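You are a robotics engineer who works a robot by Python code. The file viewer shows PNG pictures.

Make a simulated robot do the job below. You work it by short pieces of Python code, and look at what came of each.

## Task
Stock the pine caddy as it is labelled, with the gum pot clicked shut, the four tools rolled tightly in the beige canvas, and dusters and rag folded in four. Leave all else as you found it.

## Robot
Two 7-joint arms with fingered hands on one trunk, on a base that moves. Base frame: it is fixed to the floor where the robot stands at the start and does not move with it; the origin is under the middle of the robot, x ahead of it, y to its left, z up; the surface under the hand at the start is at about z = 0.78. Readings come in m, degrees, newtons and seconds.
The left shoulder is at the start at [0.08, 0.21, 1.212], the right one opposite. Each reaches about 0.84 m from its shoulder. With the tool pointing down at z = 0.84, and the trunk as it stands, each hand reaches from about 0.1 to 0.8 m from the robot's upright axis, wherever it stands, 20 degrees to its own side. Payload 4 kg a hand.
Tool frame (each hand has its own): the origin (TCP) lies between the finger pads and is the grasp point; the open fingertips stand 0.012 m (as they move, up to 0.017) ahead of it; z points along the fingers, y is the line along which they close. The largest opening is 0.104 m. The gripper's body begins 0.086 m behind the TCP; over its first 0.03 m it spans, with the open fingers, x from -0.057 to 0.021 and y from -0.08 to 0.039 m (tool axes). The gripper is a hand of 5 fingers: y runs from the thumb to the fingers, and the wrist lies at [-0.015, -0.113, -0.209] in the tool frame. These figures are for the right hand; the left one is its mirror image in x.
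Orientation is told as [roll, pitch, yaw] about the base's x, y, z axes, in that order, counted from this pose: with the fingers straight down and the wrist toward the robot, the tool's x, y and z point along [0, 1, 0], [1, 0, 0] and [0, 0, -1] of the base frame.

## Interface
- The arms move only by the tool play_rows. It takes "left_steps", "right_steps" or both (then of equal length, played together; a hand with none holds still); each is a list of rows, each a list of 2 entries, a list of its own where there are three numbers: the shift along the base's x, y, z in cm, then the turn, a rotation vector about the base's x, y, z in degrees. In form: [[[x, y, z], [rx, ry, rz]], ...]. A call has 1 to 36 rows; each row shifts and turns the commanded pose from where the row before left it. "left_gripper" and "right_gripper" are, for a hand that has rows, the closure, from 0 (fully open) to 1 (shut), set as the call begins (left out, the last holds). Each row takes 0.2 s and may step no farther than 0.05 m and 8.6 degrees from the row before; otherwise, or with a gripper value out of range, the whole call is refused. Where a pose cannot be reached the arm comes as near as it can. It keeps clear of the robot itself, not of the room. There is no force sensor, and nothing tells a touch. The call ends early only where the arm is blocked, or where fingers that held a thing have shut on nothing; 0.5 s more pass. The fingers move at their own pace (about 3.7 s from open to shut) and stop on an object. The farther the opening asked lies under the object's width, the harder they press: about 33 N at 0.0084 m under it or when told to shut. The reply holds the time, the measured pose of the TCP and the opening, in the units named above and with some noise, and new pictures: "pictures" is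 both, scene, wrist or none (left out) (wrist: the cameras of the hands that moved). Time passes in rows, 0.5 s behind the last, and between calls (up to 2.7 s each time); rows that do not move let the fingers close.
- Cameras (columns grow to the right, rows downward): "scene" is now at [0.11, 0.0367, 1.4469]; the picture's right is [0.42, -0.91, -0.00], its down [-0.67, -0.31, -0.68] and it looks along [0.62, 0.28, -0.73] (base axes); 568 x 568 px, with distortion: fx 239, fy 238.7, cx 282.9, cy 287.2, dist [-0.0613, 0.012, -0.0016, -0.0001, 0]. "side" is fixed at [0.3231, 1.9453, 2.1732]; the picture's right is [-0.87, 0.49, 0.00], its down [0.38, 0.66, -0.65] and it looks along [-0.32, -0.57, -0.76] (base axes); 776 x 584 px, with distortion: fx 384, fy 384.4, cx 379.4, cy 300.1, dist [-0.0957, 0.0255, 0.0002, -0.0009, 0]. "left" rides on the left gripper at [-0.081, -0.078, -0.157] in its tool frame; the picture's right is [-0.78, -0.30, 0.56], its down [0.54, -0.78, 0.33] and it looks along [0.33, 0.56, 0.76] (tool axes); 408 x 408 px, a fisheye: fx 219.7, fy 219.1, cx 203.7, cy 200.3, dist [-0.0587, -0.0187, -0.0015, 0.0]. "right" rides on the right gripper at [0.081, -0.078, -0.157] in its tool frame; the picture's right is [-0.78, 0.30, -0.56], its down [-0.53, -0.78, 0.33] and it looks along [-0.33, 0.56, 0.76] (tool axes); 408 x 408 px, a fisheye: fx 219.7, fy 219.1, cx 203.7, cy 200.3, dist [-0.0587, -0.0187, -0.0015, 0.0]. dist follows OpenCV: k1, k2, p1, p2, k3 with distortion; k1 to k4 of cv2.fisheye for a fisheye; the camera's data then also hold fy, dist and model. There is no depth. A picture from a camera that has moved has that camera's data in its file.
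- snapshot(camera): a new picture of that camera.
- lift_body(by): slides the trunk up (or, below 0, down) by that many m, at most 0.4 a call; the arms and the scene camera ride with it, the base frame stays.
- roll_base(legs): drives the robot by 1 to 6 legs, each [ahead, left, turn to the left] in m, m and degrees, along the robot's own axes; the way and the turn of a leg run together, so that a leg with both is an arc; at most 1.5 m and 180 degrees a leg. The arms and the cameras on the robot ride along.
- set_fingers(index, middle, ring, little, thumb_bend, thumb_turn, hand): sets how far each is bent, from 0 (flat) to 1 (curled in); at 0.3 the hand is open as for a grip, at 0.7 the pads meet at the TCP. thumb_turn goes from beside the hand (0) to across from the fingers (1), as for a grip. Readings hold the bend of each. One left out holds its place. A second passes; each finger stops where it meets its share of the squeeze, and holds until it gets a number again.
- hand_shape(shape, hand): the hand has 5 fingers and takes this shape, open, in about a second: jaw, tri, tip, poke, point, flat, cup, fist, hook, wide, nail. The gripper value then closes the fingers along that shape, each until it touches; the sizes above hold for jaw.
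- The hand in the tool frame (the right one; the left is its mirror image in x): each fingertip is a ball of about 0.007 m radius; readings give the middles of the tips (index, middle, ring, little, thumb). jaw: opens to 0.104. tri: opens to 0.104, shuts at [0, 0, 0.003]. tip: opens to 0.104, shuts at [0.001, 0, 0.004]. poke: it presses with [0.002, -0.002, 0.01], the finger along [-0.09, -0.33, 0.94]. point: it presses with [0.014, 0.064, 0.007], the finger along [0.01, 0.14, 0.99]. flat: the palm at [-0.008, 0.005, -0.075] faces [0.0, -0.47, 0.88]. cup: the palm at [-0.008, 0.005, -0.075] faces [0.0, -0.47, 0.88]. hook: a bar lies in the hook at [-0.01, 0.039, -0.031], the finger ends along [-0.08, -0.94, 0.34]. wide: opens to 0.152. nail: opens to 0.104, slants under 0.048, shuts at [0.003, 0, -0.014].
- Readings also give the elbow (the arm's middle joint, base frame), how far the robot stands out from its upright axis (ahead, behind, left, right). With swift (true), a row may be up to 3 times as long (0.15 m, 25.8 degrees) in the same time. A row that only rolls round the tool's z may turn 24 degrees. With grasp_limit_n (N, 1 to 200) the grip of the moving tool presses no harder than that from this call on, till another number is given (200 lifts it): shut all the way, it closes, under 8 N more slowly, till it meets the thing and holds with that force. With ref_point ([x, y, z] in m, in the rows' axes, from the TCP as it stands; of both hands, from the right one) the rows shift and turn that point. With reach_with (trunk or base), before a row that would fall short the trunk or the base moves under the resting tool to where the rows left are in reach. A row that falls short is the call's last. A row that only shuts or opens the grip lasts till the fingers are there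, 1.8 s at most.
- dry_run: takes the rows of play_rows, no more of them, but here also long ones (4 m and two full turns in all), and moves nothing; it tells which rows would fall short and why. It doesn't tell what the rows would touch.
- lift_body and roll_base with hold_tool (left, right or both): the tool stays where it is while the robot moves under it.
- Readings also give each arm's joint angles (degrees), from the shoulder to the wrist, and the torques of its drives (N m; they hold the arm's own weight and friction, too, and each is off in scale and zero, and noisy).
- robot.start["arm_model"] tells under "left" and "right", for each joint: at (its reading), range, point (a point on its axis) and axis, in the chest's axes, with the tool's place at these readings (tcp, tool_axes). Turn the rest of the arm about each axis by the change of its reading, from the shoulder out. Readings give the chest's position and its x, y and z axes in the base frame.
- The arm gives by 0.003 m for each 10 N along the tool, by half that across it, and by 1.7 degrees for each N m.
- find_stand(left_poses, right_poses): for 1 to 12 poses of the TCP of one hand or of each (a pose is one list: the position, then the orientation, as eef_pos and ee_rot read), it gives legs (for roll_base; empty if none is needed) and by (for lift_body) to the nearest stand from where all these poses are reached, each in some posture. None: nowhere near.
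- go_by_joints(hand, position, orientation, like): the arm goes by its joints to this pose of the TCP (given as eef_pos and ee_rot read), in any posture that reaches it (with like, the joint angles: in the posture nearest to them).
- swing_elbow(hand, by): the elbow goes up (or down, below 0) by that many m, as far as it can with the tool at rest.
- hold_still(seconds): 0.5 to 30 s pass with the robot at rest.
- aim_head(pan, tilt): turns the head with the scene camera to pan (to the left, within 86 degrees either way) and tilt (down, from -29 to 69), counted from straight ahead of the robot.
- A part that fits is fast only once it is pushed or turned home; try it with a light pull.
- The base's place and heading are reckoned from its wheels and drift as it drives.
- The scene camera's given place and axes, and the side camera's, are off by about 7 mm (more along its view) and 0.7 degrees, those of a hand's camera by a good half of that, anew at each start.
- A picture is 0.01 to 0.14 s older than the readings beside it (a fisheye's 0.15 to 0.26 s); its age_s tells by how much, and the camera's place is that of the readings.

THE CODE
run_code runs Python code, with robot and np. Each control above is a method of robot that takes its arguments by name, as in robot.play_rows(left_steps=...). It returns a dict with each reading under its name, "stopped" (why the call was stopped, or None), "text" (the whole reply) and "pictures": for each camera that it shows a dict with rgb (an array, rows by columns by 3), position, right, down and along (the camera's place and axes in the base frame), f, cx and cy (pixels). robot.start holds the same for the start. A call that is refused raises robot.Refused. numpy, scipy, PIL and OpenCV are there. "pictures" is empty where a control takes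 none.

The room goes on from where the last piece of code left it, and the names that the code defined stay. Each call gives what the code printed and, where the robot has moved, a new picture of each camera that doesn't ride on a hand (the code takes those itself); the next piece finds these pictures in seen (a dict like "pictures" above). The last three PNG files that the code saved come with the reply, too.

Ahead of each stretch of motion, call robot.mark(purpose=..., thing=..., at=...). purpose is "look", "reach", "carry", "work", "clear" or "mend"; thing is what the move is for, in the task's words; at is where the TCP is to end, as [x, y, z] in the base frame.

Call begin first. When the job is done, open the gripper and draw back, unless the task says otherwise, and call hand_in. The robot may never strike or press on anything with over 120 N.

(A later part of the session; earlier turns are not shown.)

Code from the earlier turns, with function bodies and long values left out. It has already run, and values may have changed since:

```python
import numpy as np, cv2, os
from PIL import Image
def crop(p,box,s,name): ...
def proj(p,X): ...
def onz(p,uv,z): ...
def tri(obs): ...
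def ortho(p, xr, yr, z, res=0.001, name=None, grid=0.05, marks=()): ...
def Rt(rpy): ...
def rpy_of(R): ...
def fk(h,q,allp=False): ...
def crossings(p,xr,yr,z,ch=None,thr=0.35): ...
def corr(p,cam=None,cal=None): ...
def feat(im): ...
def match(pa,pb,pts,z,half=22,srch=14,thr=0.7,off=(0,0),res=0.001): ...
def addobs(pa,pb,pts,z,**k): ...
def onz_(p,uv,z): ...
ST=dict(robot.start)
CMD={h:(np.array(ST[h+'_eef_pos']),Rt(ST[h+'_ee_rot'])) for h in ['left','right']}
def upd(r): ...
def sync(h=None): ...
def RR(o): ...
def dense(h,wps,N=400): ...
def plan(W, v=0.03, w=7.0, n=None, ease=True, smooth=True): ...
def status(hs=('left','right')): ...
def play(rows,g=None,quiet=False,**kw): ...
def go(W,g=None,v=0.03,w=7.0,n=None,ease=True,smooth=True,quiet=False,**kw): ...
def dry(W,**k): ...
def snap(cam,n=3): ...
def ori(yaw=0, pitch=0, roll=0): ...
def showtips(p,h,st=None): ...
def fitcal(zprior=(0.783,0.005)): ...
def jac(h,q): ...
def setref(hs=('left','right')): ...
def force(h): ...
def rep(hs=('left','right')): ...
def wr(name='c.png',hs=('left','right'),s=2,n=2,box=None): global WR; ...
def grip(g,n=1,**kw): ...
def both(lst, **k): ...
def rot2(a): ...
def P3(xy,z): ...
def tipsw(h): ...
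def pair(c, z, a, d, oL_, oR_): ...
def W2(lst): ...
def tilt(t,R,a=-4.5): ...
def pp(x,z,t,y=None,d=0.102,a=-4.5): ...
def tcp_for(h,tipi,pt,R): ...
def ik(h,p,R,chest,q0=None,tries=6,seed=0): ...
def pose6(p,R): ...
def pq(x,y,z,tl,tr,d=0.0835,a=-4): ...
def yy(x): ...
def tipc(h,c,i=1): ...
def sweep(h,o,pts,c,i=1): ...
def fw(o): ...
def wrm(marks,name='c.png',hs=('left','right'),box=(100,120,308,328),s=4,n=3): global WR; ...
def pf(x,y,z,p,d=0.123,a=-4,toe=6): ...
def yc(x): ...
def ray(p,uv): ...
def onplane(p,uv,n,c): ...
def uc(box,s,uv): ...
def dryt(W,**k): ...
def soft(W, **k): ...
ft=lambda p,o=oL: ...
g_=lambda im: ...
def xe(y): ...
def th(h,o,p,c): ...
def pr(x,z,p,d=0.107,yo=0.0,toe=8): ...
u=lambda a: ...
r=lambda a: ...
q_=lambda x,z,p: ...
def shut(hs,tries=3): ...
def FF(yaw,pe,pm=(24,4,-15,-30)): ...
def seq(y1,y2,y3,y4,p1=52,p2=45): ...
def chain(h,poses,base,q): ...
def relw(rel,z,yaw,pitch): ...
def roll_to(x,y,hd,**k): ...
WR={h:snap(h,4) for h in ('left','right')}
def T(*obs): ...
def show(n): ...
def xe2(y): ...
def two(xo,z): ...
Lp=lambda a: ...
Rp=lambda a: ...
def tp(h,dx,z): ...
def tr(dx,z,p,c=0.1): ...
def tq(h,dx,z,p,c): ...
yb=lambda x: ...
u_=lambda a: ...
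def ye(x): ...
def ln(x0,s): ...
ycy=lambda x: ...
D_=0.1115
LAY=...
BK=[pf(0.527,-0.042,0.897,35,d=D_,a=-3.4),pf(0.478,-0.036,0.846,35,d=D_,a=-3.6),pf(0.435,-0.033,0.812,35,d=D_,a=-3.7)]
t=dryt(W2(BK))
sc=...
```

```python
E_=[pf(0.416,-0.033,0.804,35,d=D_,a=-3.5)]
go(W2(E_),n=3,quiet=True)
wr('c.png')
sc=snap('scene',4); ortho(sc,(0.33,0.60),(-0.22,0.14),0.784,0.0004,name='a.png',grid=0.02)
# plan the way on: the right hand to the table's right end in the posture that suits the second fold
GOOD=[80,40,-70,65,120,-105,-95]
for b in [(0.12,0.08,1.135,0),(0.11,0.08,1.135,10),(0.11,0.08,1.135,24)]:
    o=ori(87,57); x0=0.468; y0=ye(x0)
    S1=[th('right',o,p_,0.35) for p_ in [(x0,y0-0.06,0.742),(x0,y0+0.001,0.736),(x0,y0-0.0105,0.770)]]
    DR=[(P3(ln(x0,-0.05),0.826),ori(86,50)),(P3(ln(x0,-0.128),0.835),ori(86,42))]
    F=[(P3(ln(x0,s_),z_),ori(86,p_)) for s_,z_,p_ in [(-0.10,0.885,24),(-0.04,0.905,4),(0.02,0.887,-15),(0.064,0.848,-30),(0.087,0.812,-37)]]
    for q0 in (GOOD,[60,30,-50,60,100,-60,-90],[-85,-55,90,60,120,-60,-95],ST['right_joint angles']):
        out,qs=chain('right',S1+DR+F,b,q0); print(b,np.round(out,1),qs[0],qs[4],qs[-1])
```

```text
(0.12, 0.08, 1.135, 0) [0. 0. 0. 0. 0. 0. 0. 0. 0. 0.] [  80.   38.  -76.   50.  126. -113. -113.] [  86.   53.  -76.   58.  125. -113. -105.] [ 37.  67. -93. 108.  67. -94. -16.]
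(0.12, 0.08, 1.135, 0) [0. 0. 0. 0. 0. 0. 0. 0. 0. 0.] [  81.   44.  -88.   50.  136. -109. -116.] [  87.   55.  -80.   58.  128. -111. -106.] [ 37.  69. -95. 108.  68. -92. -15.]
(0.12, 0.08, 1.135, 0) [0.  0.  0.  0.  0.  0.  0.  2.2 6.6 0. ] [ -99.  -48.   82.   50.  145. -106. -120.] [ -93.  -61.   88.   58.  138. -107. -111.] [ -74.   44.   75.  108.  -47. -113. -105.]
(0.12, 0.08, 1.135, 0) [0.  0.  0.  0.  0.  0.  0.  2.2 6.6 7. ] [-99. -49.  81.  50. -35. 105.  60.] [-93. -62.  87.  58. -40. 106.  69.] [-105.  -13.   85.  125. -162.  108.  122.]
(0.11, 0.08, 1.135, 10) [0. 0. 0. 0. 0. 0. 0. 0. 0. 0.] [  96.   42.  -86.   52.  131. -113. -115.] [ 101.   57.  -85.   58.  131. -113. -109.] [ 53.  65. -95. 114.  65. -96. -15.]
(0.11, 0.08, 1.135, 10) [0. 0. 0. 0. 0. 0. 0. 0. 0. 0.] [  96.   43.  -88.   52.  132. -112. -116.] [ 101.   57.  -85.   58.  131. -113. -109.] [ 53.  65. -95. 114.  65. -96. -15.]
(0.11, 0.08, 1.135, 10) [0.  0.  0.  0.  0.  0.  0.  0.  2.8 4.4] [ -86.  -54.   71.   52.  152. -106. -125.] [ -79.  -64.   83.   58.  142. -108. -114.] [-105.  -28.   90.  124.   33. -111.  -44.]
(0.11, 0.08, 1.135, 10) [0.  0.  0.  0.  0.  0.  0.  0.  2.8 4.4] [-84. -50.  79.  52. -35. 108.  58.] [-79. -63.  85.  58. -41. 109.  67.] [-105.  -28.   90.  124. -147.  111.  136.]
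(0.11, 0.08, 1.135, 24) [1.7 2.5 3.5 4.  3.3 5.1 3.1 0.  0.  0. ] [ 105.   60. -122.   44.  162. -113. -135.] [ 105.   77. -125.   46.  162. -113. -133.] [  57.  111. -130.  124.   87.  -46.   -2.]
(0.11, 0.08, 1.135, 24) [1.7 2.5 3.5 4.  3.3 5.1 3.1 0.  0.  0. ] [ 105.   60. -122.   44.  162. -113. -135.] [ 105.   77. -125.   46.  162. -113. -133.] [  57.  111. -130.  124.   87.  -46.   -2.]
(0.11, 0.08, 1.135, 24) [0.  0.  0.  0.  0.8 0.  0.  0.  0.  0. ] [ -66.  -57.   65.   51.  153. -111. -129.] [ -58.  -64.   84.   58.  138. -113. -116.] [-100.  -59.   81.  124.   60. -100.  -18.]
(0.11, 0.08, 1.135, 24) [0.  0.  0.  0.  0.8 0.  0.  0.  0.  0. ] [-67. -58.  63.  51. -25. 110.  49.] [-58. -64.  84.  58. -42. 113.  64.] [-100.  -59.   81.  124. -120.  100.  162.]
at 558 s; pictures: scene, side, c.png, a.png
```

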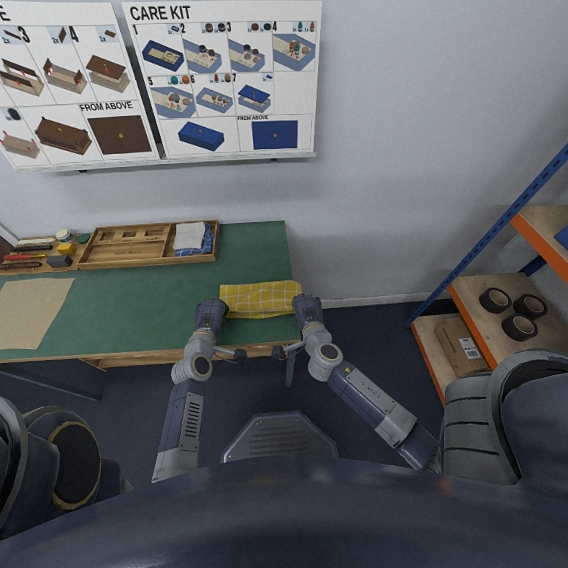

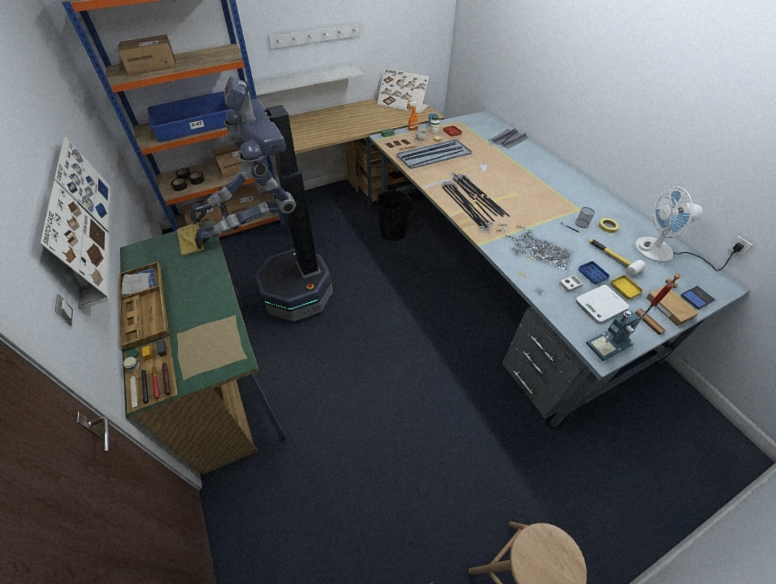

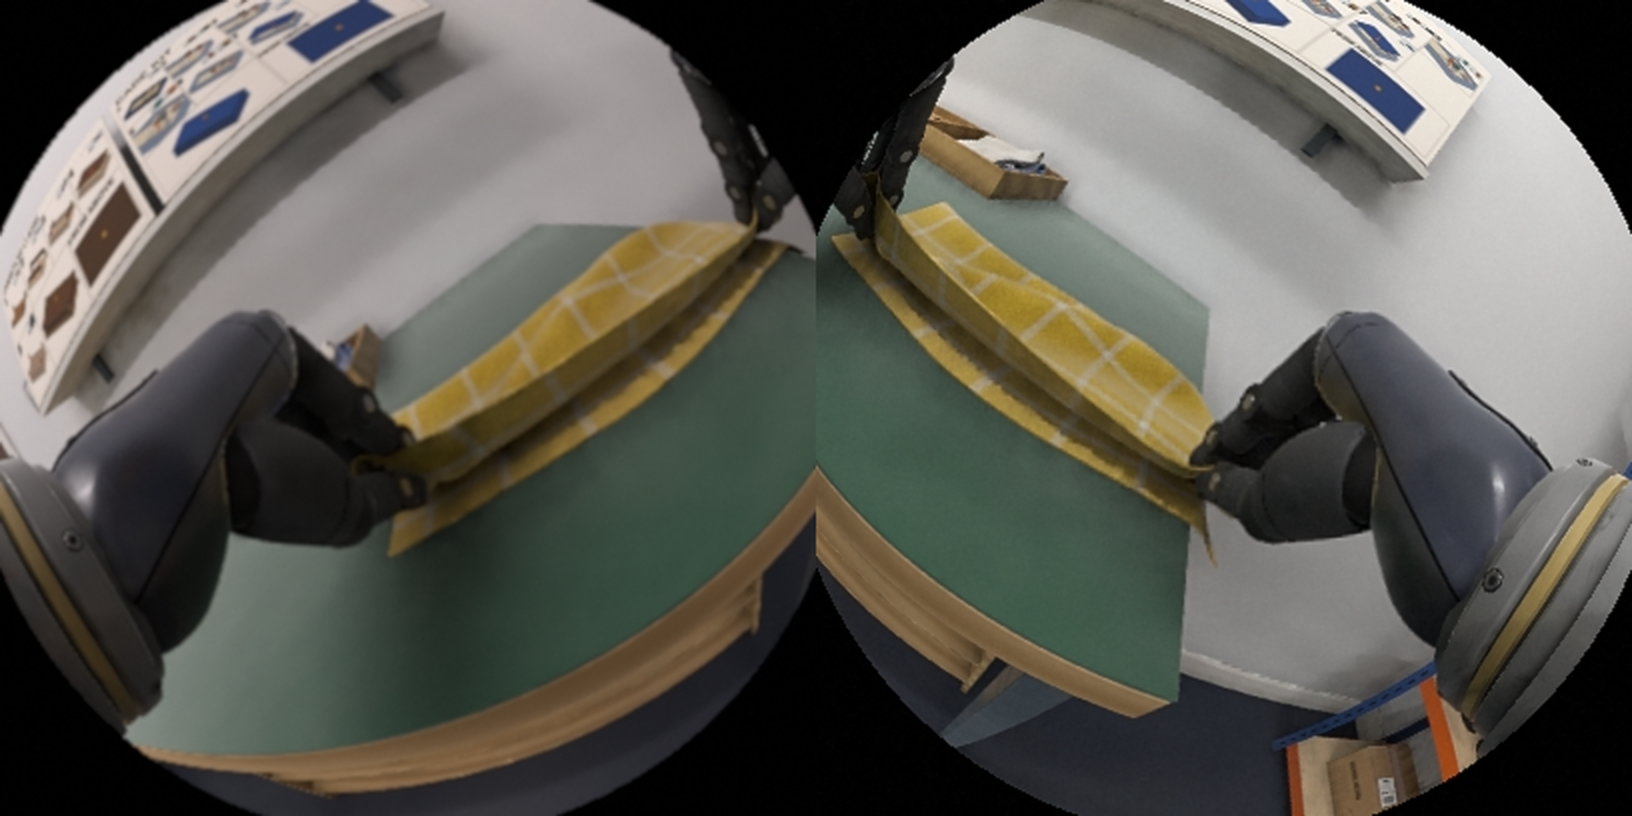

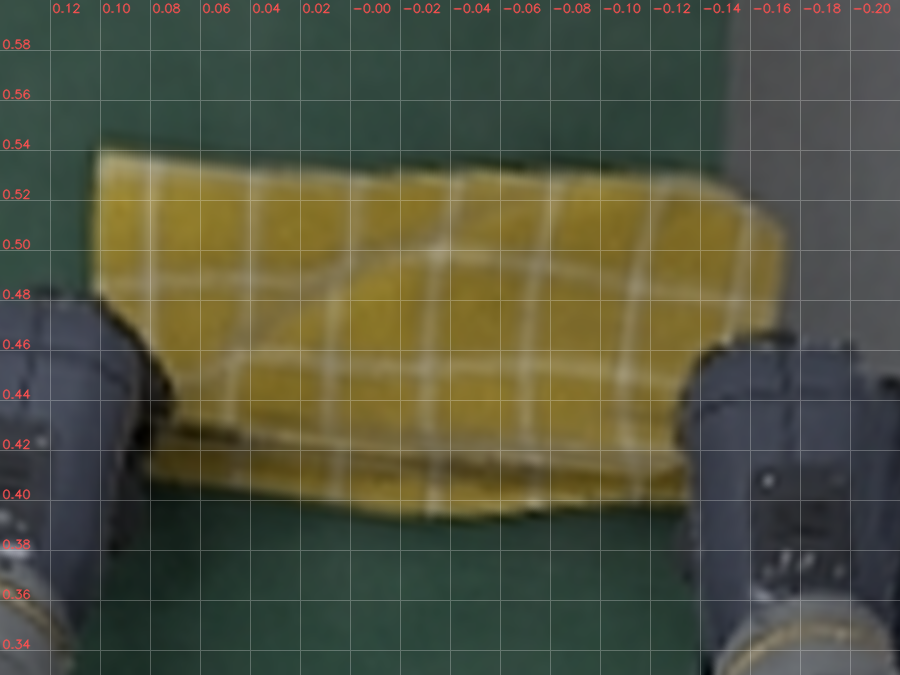

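```python
pL,oL=CMD['left']; pR,oR=CMD['right']
W3={'left':[(pL+[-0.04,0.006,0.008],oL),(pL+[-0.075,0.05,0.06],oL),((0.32,0.20,0.93),ori(-8,32)),((0.29,0.25,0.97),ori(-6,30)),((0.28,0.27,0.99),ori(-5,30))],
    'right':[(pR+[-0.04,-0.003,0.006],oR),((0.385,-0.17,0.87),ori(2,33)),((0.49,-0.21,0.915),ori(12,35)),((0.51,-0.235,0.89),ori(50,45)),((0.475,-0.235,0.83),ori(84,55))]}
t=dryt(W3); print(t)
out,qs=chain('right',W3['right'],(-0.057,-0.03,1.212,-3.2),ST['right_joint angles']); print(out,qs)
if t.startswith('every'):
    robot.mark(purpose='clear',thing='yellow duster',at=[0.475,-0.235,0.83])
    try: grip({'left':0.76,'right':0.76})
    except RuntimeError: pass
    go(W3,v=0.03)
    sc=snap('scene',4); ortho(sc,(0.33,0.60),(-0.22,0.14),0.784,0.0004,name='a.png',grid=0.02)
    wr('c.png',('right',))
```

```text
right hand would fall short: row 18 (row 18: joint 4 at its end (1 is at the shoulder); short by 0.012 m and 5.0 degrees; the last pose is in reach with the trunk moved by -0.15 m; with reach_with the robot looks for a place from which the rows are in reach)
[0.0, 0.0, 0.0, 0.0, 1.5] [array([-64., -25.,  20., 104., -65., -38.,  83.]), array([-67., -25.,  31., 115., -41., -40.,  59.]), array([-39.,   4.,  43., 104.,  27., -41., -30.]), array([ -1.,  28.,  37.,  67.,  65., -86., -90.]), array([  22.,   54.,   38.,    4.,   42., -106., -125.])]
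at 558 s; pictures: scene, side
```

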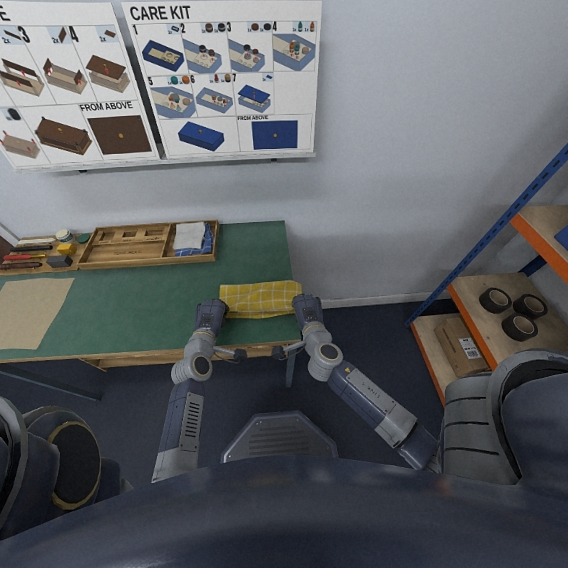

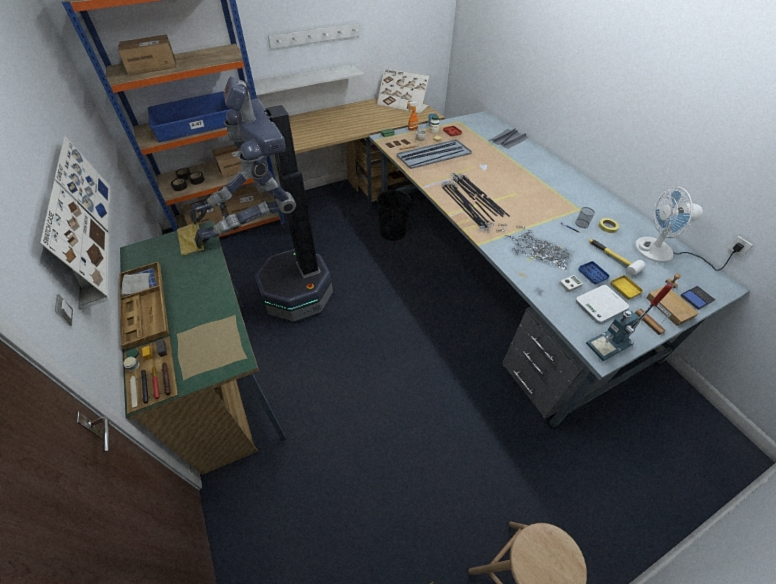

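```python
W3={'left':[(pL+[-0.04,0.006,0.008],oL),(pL+[-0.075,0.05,0.06],oL),((0.31,0.22,0.95),ori(-8,32)),((0.28,0.27,0.99),ori(-5,30))],
    'right':[(pR+[-0.04,-0.003,0.006],oR),((0.385,-0.17,0.87),ori(2,33)),((0.49,-0.21,0.915),ori(12,35)),((0.495,-0.245,0.90),ori(58,47))]}
t=dryt(W3); print(t)
if t.startswith('every'):
    robot.mark(purpose='clear',thing='yellow duster',at=[0.495,-0.245,0.90])
    try: grip({'left':0.76,'right':0.76})
    except RuntimeError: pass
    go(W3,v=0.03)
    sc=snap('scene',4); ortho(sc,(0.33,0.60),(-0.22,0.14),0.784,0.0004,name='a.png',grid=0.02)
    wr('c.png',('right',))
```

```text
every row is in reach
left pos [0.2796, 0.2724, 0.9908] rot [-0.4, -30.0, -4.7] gap 0.0263 err mm [-0.4  2.4  0.8] q [-7.3, -43.5, 59.7, 139.8, 75.9, -51.6, -37.6] tq [0.12, -3.96, 1.65, 4.98, 0.58, 1.09, -0.01]
right pos [0.4951, -0.2431, 0.9008] rot [-0.3, -47.2, 58.3] gap 0.0263 err mm [0.1 1.9 0.8] q [8.2, 30.6, 29.1, 61.9, 69.8, -94.9, -91.5] tq [0.19, 10.96, -0.9, 5.24, 1.26, -0.17, 0.01]
at 566 s; pictures: scene, side, a.png, c.png
```

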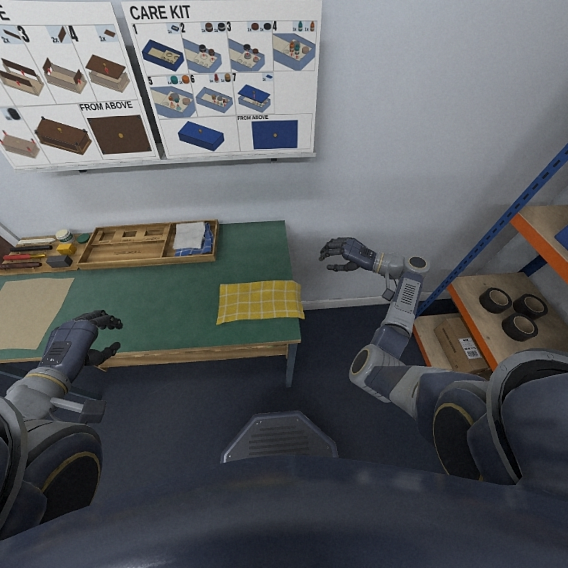

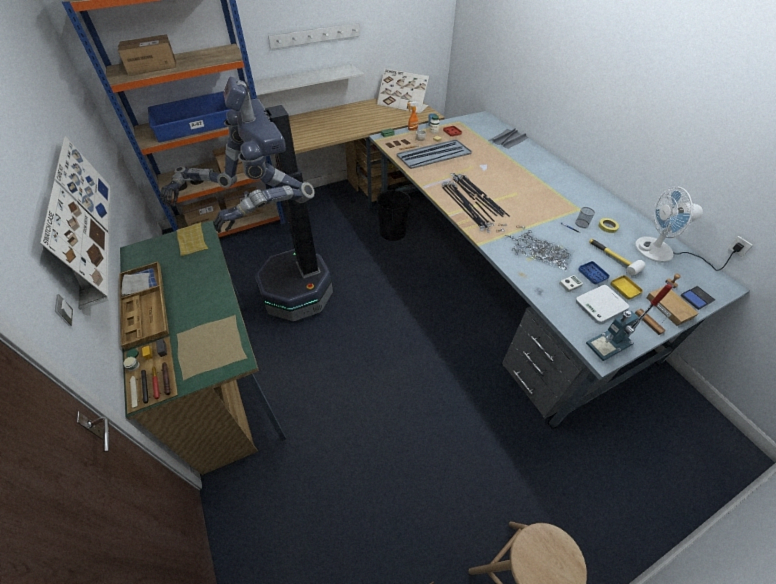

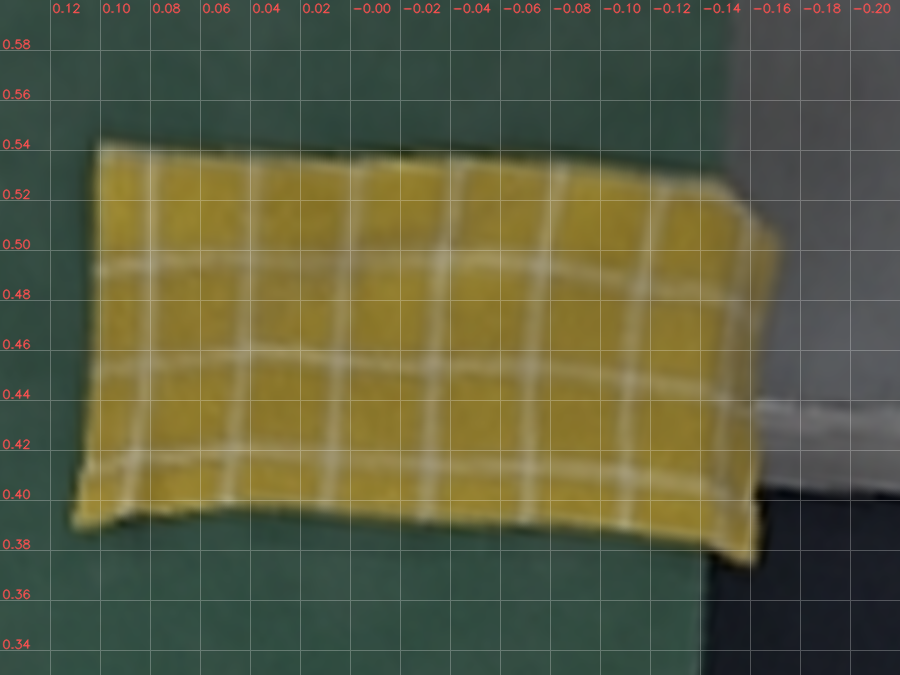

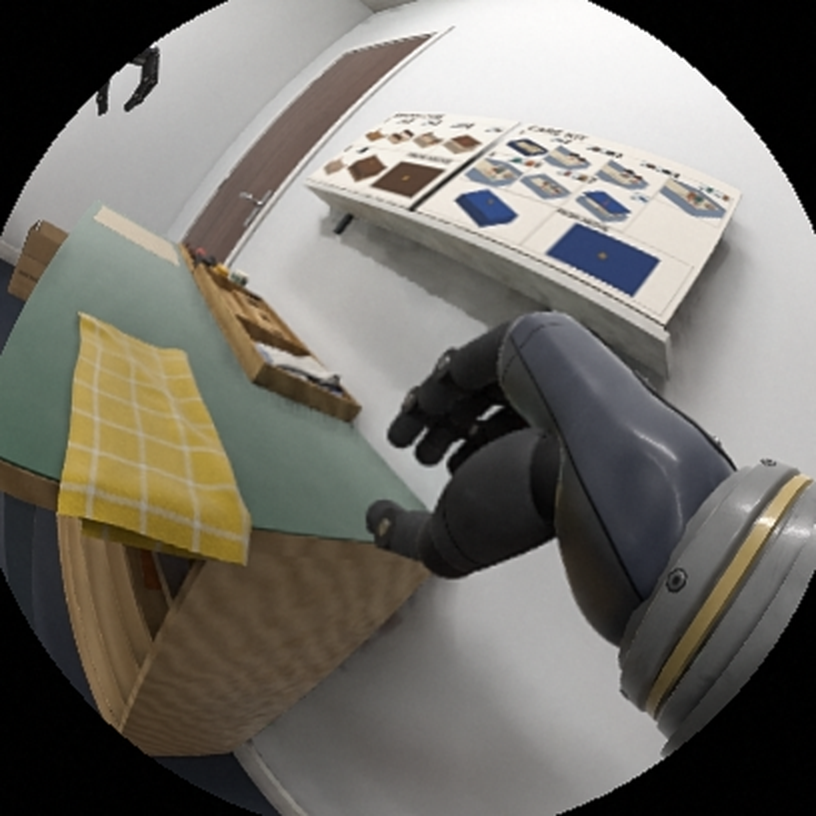

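```python
robot.mark(purpose='reach',thing='yellow duster',at=[0.457,-0.14,0.80])
roll_to(0.115,0.075,0,hold_tool='right')
upd(robot.lift_body(by=-0.075)); sync(); status()
sc=snap('scene',4); ortho(sc,(0.30,0.60),(-0.24,0.16),0.783,0.0004,name='a.png',grid=0.02)
wr('c.png',('right',),2.5,4)
```

```text
None [0.1149, 0.0672, 0.1]
left pos [0.4315, 0.3934, 0.9164] rot [-0.4, -30.1, -1.4] gap 0.0263 err mm [0. 0. 0.] q [-7.5, -43.5, 59.8, 139.9, 75.8, -51.8, -37.3] tq [0.35, -4.02, 1.6, 4.67, 0.56, 1.12, -0.05]
right pos [0.4951, -0.2442, 0.8256] rot [-0.2, -47.0, 58.5] gap 0.0263 err mm [0. 0. 0.] q [64.2, 16.8, -7.6, 77.6, 87.5, -115.2, -88.4] tq [-0.05, 6.99, 0.22, 4.66, 1.11, 0.01, -0.11]
at 572 s; pictures: scene, side, a.png, c.png
```

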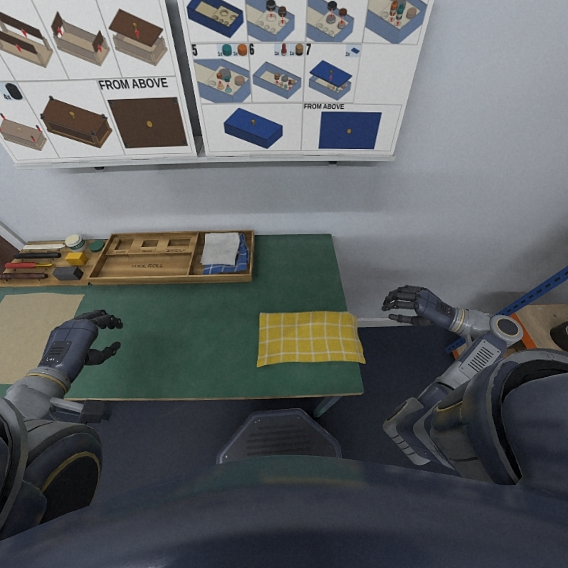

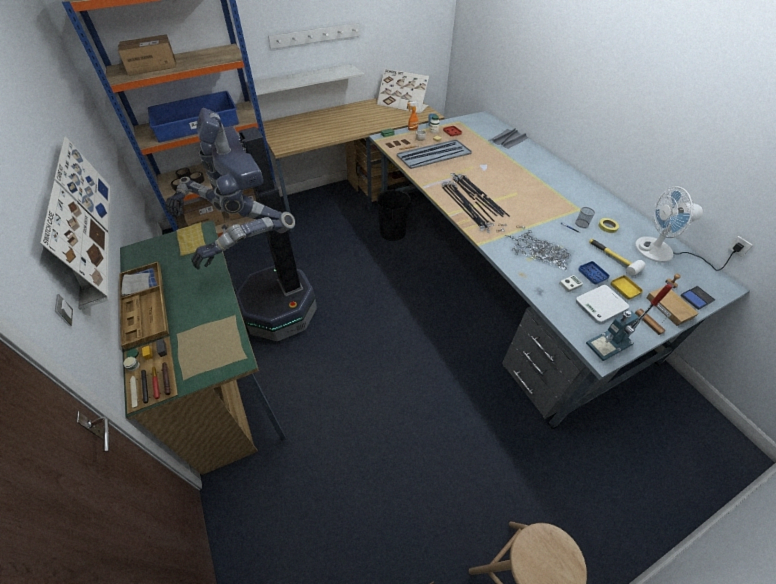

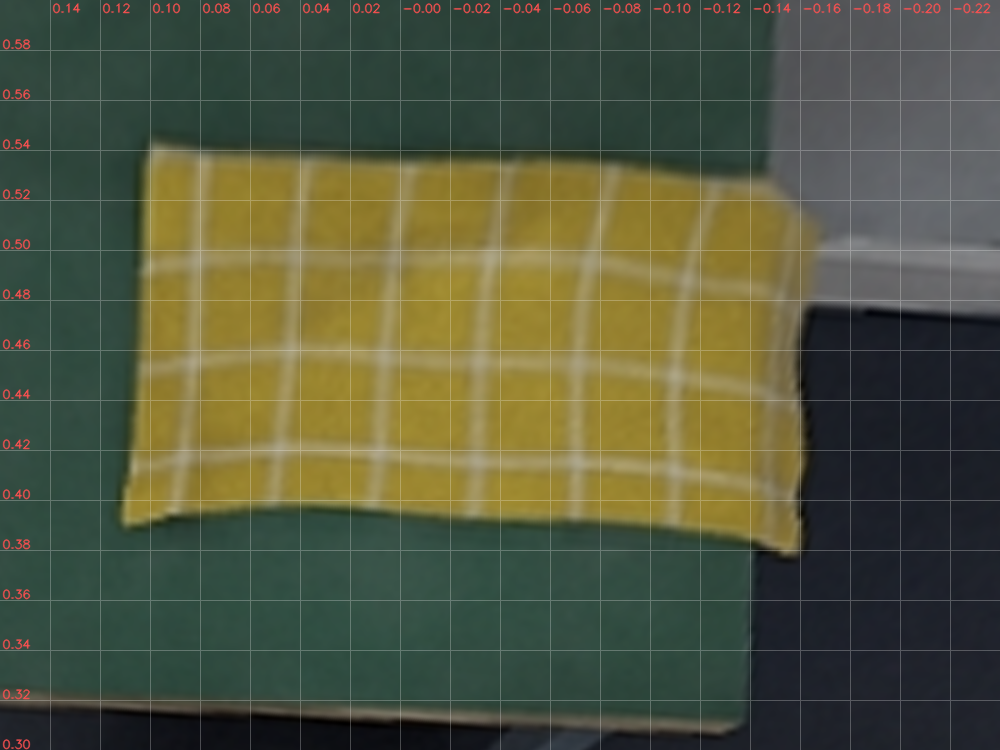

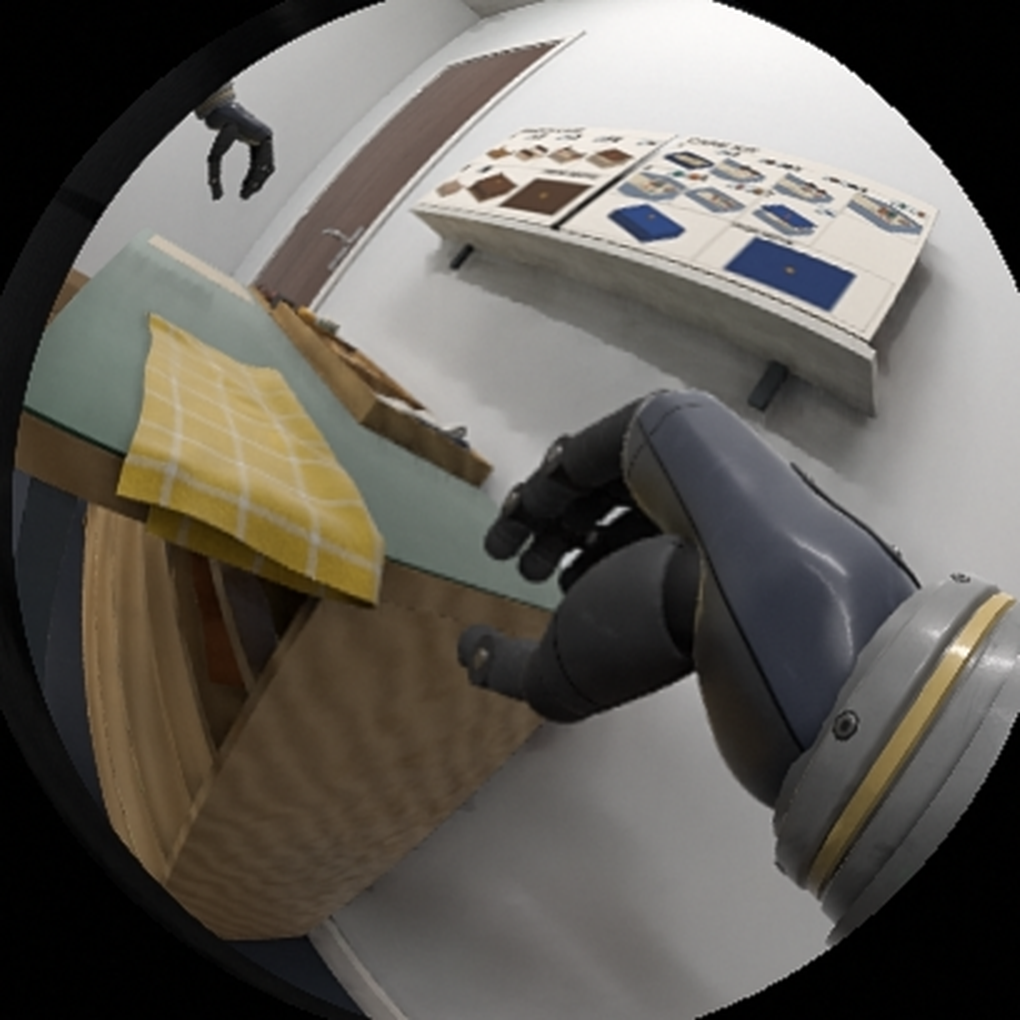

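```python
w=WR['right']; u_=lambda a:uc((0,0),2.5,a)
print('table edge',onz(w,[u_((25,408)),u_((122,452)),u_((388,555)),u_((550,607))],0.781))
print('scene edge', -0.138,-0.141,-0.148,'at x 0.315 0.37 0.54')
def ye(x): return -0.1395-0.048*(x-0.31)
n2=np.array([0.048,1,0]); c2_=-0.1395+0.048*0.31
for d in (0.006,0.014,0.022):
    print(d,'lower layer',[onplane(w,u_(a),n2,c2_-d) for a in [(145,530),(205,555),(260,575),(315,594),(377,606)]])
    print(d,'upper layer',[onplane(w,u_(a),n2,c2_-d) for a in [(118,494),(162,503),(240,537),(310,576)]])
print('panel',[onplane(w,u_(a),n2,c2_+d) for a in [(318,602),(170,880)] for d in (0,0.01)])
print('slab',[onplane(w,u_(a),n2,c2_) for a in [(20,468),(90,500)]])
crop(w,(30,160,180,260),7,'a.png')
```

```text
table edge [[ 0.3244 -0.1474  0.781 ]
 [ 0.3768 -0.1467  0.781 ]
 [ 0.5296 -0.1499  0.781 ]
 [ 0.6982 -0.1535  0.781 ]]
scene edge -0.138 -0.141 -0.148 at x 0.315 0.37 0.54
0.006 lower layer [array([ 0.4004, -0.1498,  0.7527]), array([ 0.4329, -0.1514,  0.7512]), array([ 0.464 , -0.1529,  0.7503]), array([ 0.4981, -0.1545,  0.7489]), array([ 0.5387, -0.1565,  0.7521])]
0.006 upper layer [array([ 0.3819, -0.149 ,  0.764 ]), array([ 0.4029, -0.15  ,  0.768 ]), array([ 0.4447, -0.152 ,  0.7662]), array([ 0.4895, -0.1541,  0.7583])]
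0.014 lower layer [array([ 0.3979, -0.1577,  0.7576]), array([ 0.429 , -0.1592,  0.7562]), array([ 0.4589, -0.1606,  0.7553]), array([ 0.4917, -0.1622,  0.754 ]), array([ 0.5306, -0.1641,  0.757 ])]
0.014 upper layer [array([ 0.3801, -0.1569,  0.7684]), array([ 0.4002, -0.1578,  0.7723]), array([ 0.4403, -0.1598,  0.7705]), array([ 0.4833, -0.1618,  0.763 ])]
0.022 lower layer [array([ 0.3953, -0.1656,  0.7625]), array([ 0.4252, -0.167 ,  0.7611]), array([ 0.4538, -0.1684,  0.7603]), array([ 0.4852, -0.1699,  0.759 ]), array([ 0.5225, -0.1717,  0.762 ])]
0.022 upper layer [array([ 0.3783, -0.1648,  0.7729]), array([ 0.3976, -0.1657,  0.7766]), array([ 0.436 , -0.1675,  0.7749]), array([ 0.4772, -0.1695,  0.7676])]
panel [array([ 0.5076, -0.149 ,  0.7407]), array([ 0.5159, -0.1394,  0.7342]), array([ 0.5155, -0.1494,  0.3236]), array([ 0.5243, -0.1398,  0.2968])]
slab [array([ 0.3305, -0.1405,  0.7521]), array([ 0.3712, -0.1424,  0.7525])]
at 572 s; pictures: a.png
```

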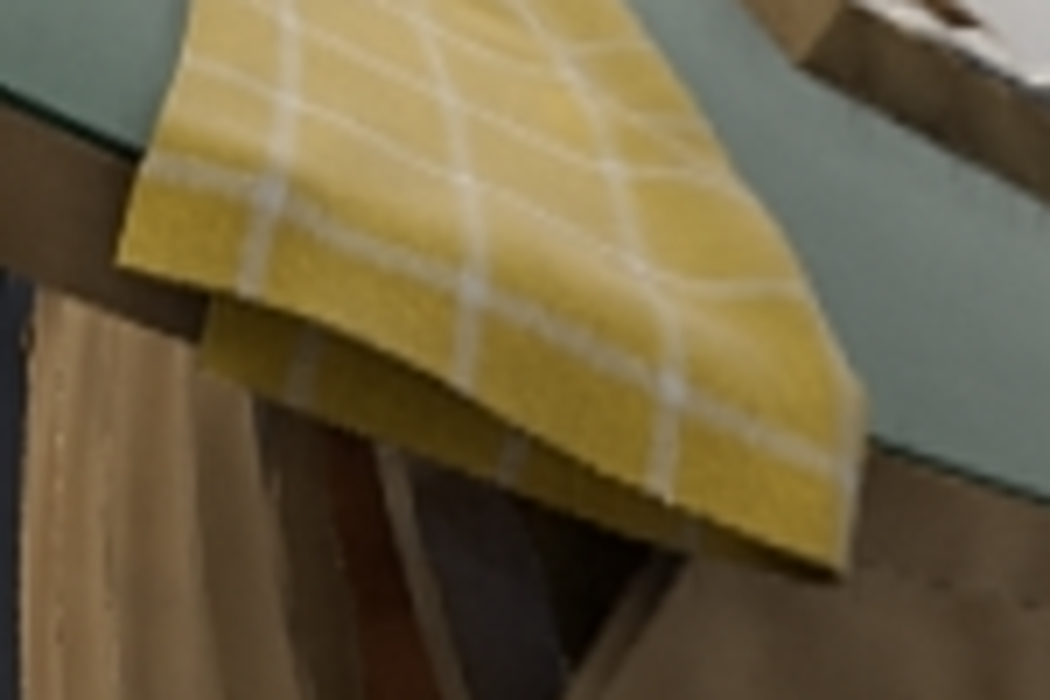

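```python
o=ori(87,57); x0=0.459; y0=-0.1475
t_=lambda d,z,c:th('right',o,(x0+d*0.05,y0+d,z),c)
S1=[((0.475,-0.232,0.80),ori(76,54))]+[t_(d,z,0.3) for d,z in [(-0.055,0.738),(-0.025,0.727),(0.002,0.727),(0.001,0.736)]]
S2=[t_(-0.007,0.745,0.36),t_(-0.012,0.756,0.48),t_(-0.0125,0.772,0.6)]
DR=[(P3(ln(x0,-0.05),0.826),ori(87,50)),(P3(ln(x0,-0.128),0.835),ori(87,42))]
F=[(P3(ln(x0,s_),z_),ori(87,p_)) for s_,z_,p_ in [(-0.10,0.885,24),(-0.04,0.905,4),(0.02,0.887,-15),(0.064,0.848,-30),(0.087,0.812,-37)]]
print(dryt({'right':S1+S2+DR+F}))
t=dryt({'right':S1+S2}); print(t)
if t.startswith('every'):
    go({'right':S1},g={'right':0.3},v=0.014,w=6)
    wr('b.png',('right',),2.5,2)
    soft({'right':S2},g={'right':0.6},n=7,ease=False)
    wr('c.png',('right',),2.5,3)
```

```text
every row is in reach
every row is in reach
right pos [0.4595, -0.1244, 0.7736] rot [0.1, -57.2, 86.9] gap 0.0724 err mm [-0.7  0.7 -0.9] q [86.2, 27.4, -77.3, 63.1, 117.0, -107.1, -107.8] tq [-0.34, 6.14, 2.25, 4.24, 1.18, -0.47, -0.09]
right pos [0.4596, -0.1461, 0.7964] rot [0.0, -57.2, 86.9] gap 0.0421 err mm [ 0.6  1.  -1. ] q [87.1, 30.4, -76.4, 64.9, 120.0, -108.6, -104.4] tq [0.08, 6.95, 2.5, 4.11, 1.22, -0.46, -0.08]
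at 577 s; pictures: scene, side, b.png, c.png
```

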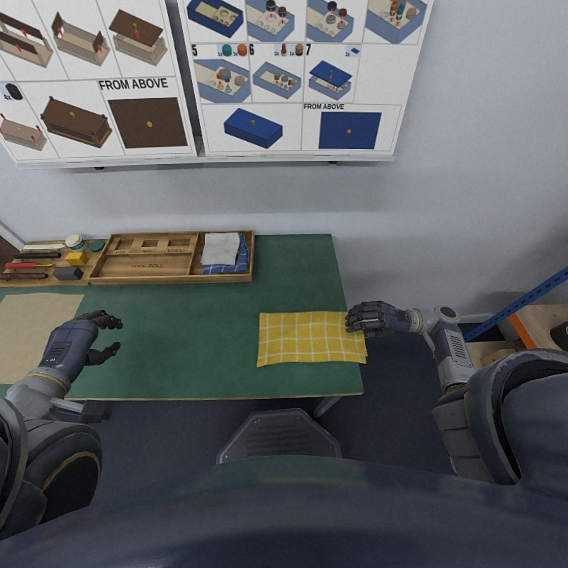

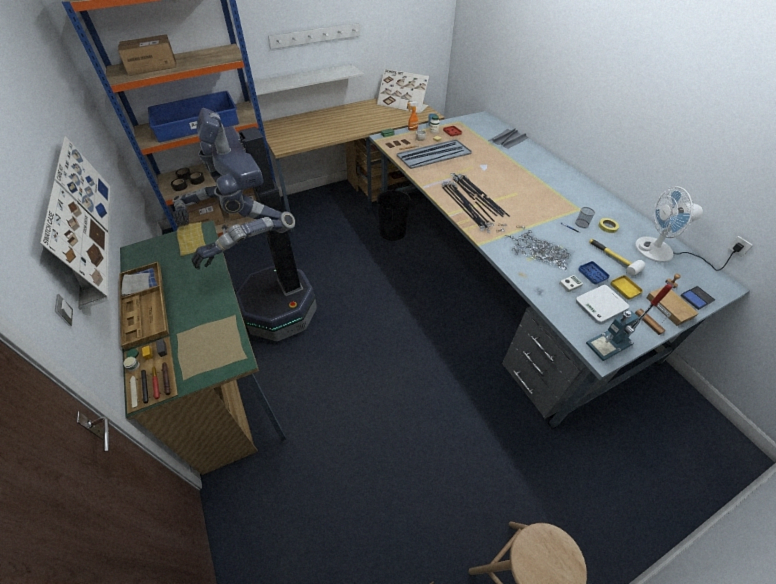

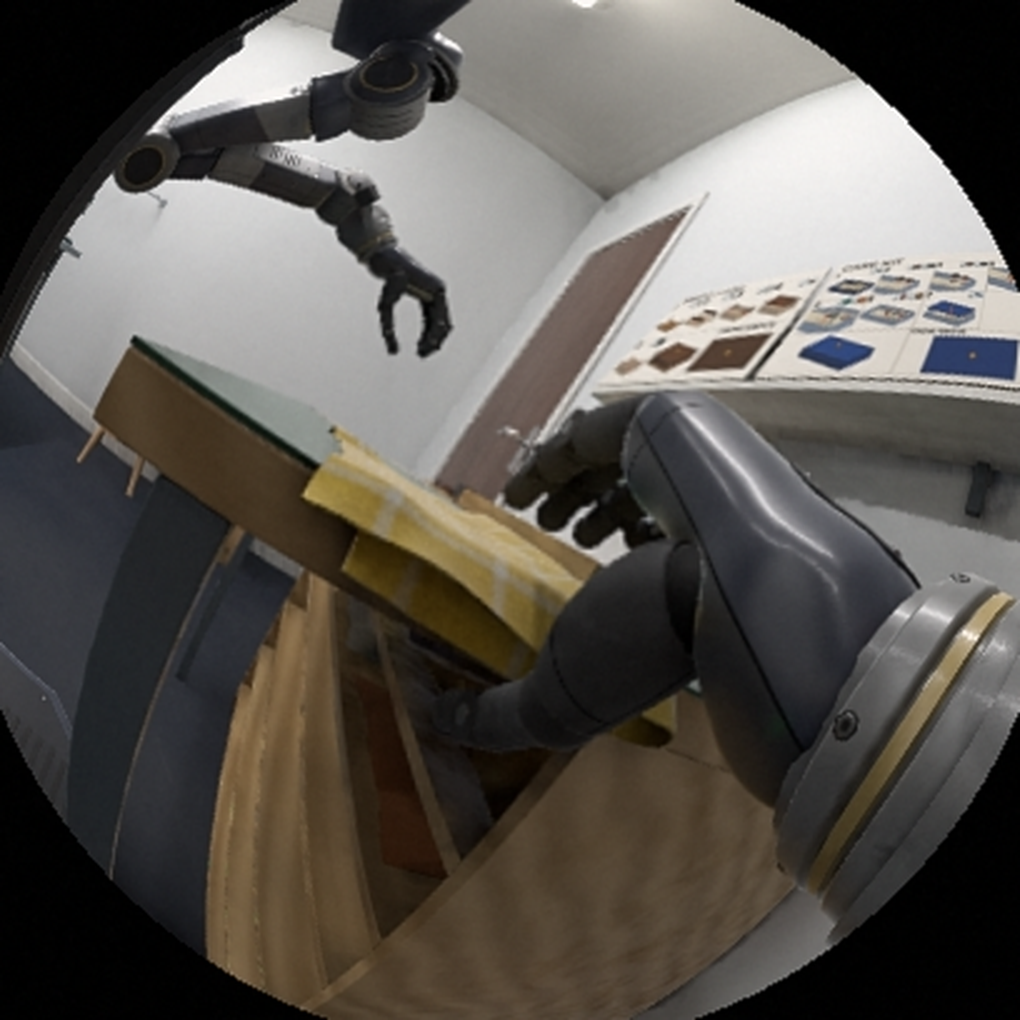

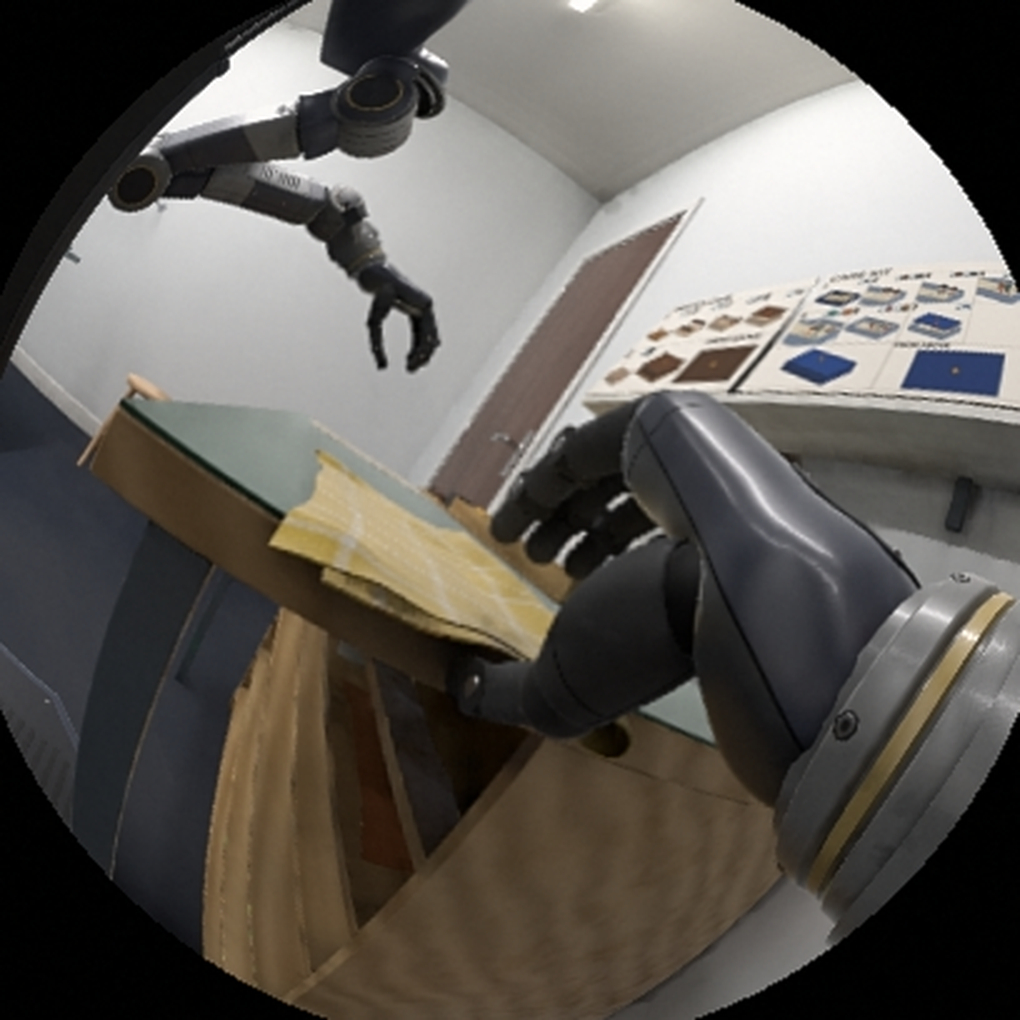

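```python
def ye(x): return -0.1475-0.048*(x-0.459)
soft({'right':[(CMD['right'][0]+[0,-0.003,0.003],None)]},g={'right':1.0},n=8,ease=False,quiet=True)
d=np.array(ST['right_fingertips'])[:2,1].mean()-ST['right_fingertips'][4][1]; print(d)
if d>0.0175: shut(['right'])
wr('b.png',('right',),2.5,2)
DR=[(P3(ln(0.459,-0.05),0.822),ori(87,50)),(P3(ln(0.460,-0.122),0.835),ori(87,42))]
robot.mark(purpose='work',thing='yellow duster',at=list(map(float,DR[-1][0])))
go({'right':DR},v=0.022)
sc=snap('scene',4); ortho(sc,(0.30,0.60),(-0.34,0.06),0.783,res=0.0004,name='a.png',grid=0.02)
wr('c.png',('right',),2.5,3)
```

```text
0.01255
right pos [0.4537, -0.2685, 0.835] rot [0.1, -42.0, 86.8] gap 0.0 err mm [0.1 0.9 0. ] q [88.3, 52.0, -78.9, 62.1, 126.0, -111.1, -104.1] tq [0.55, 10.39, 3.45, 3.57, 1.2, -0.32, -0.01]
at 586 s; pictures: scene, side, b.png, a.png, c.png
```

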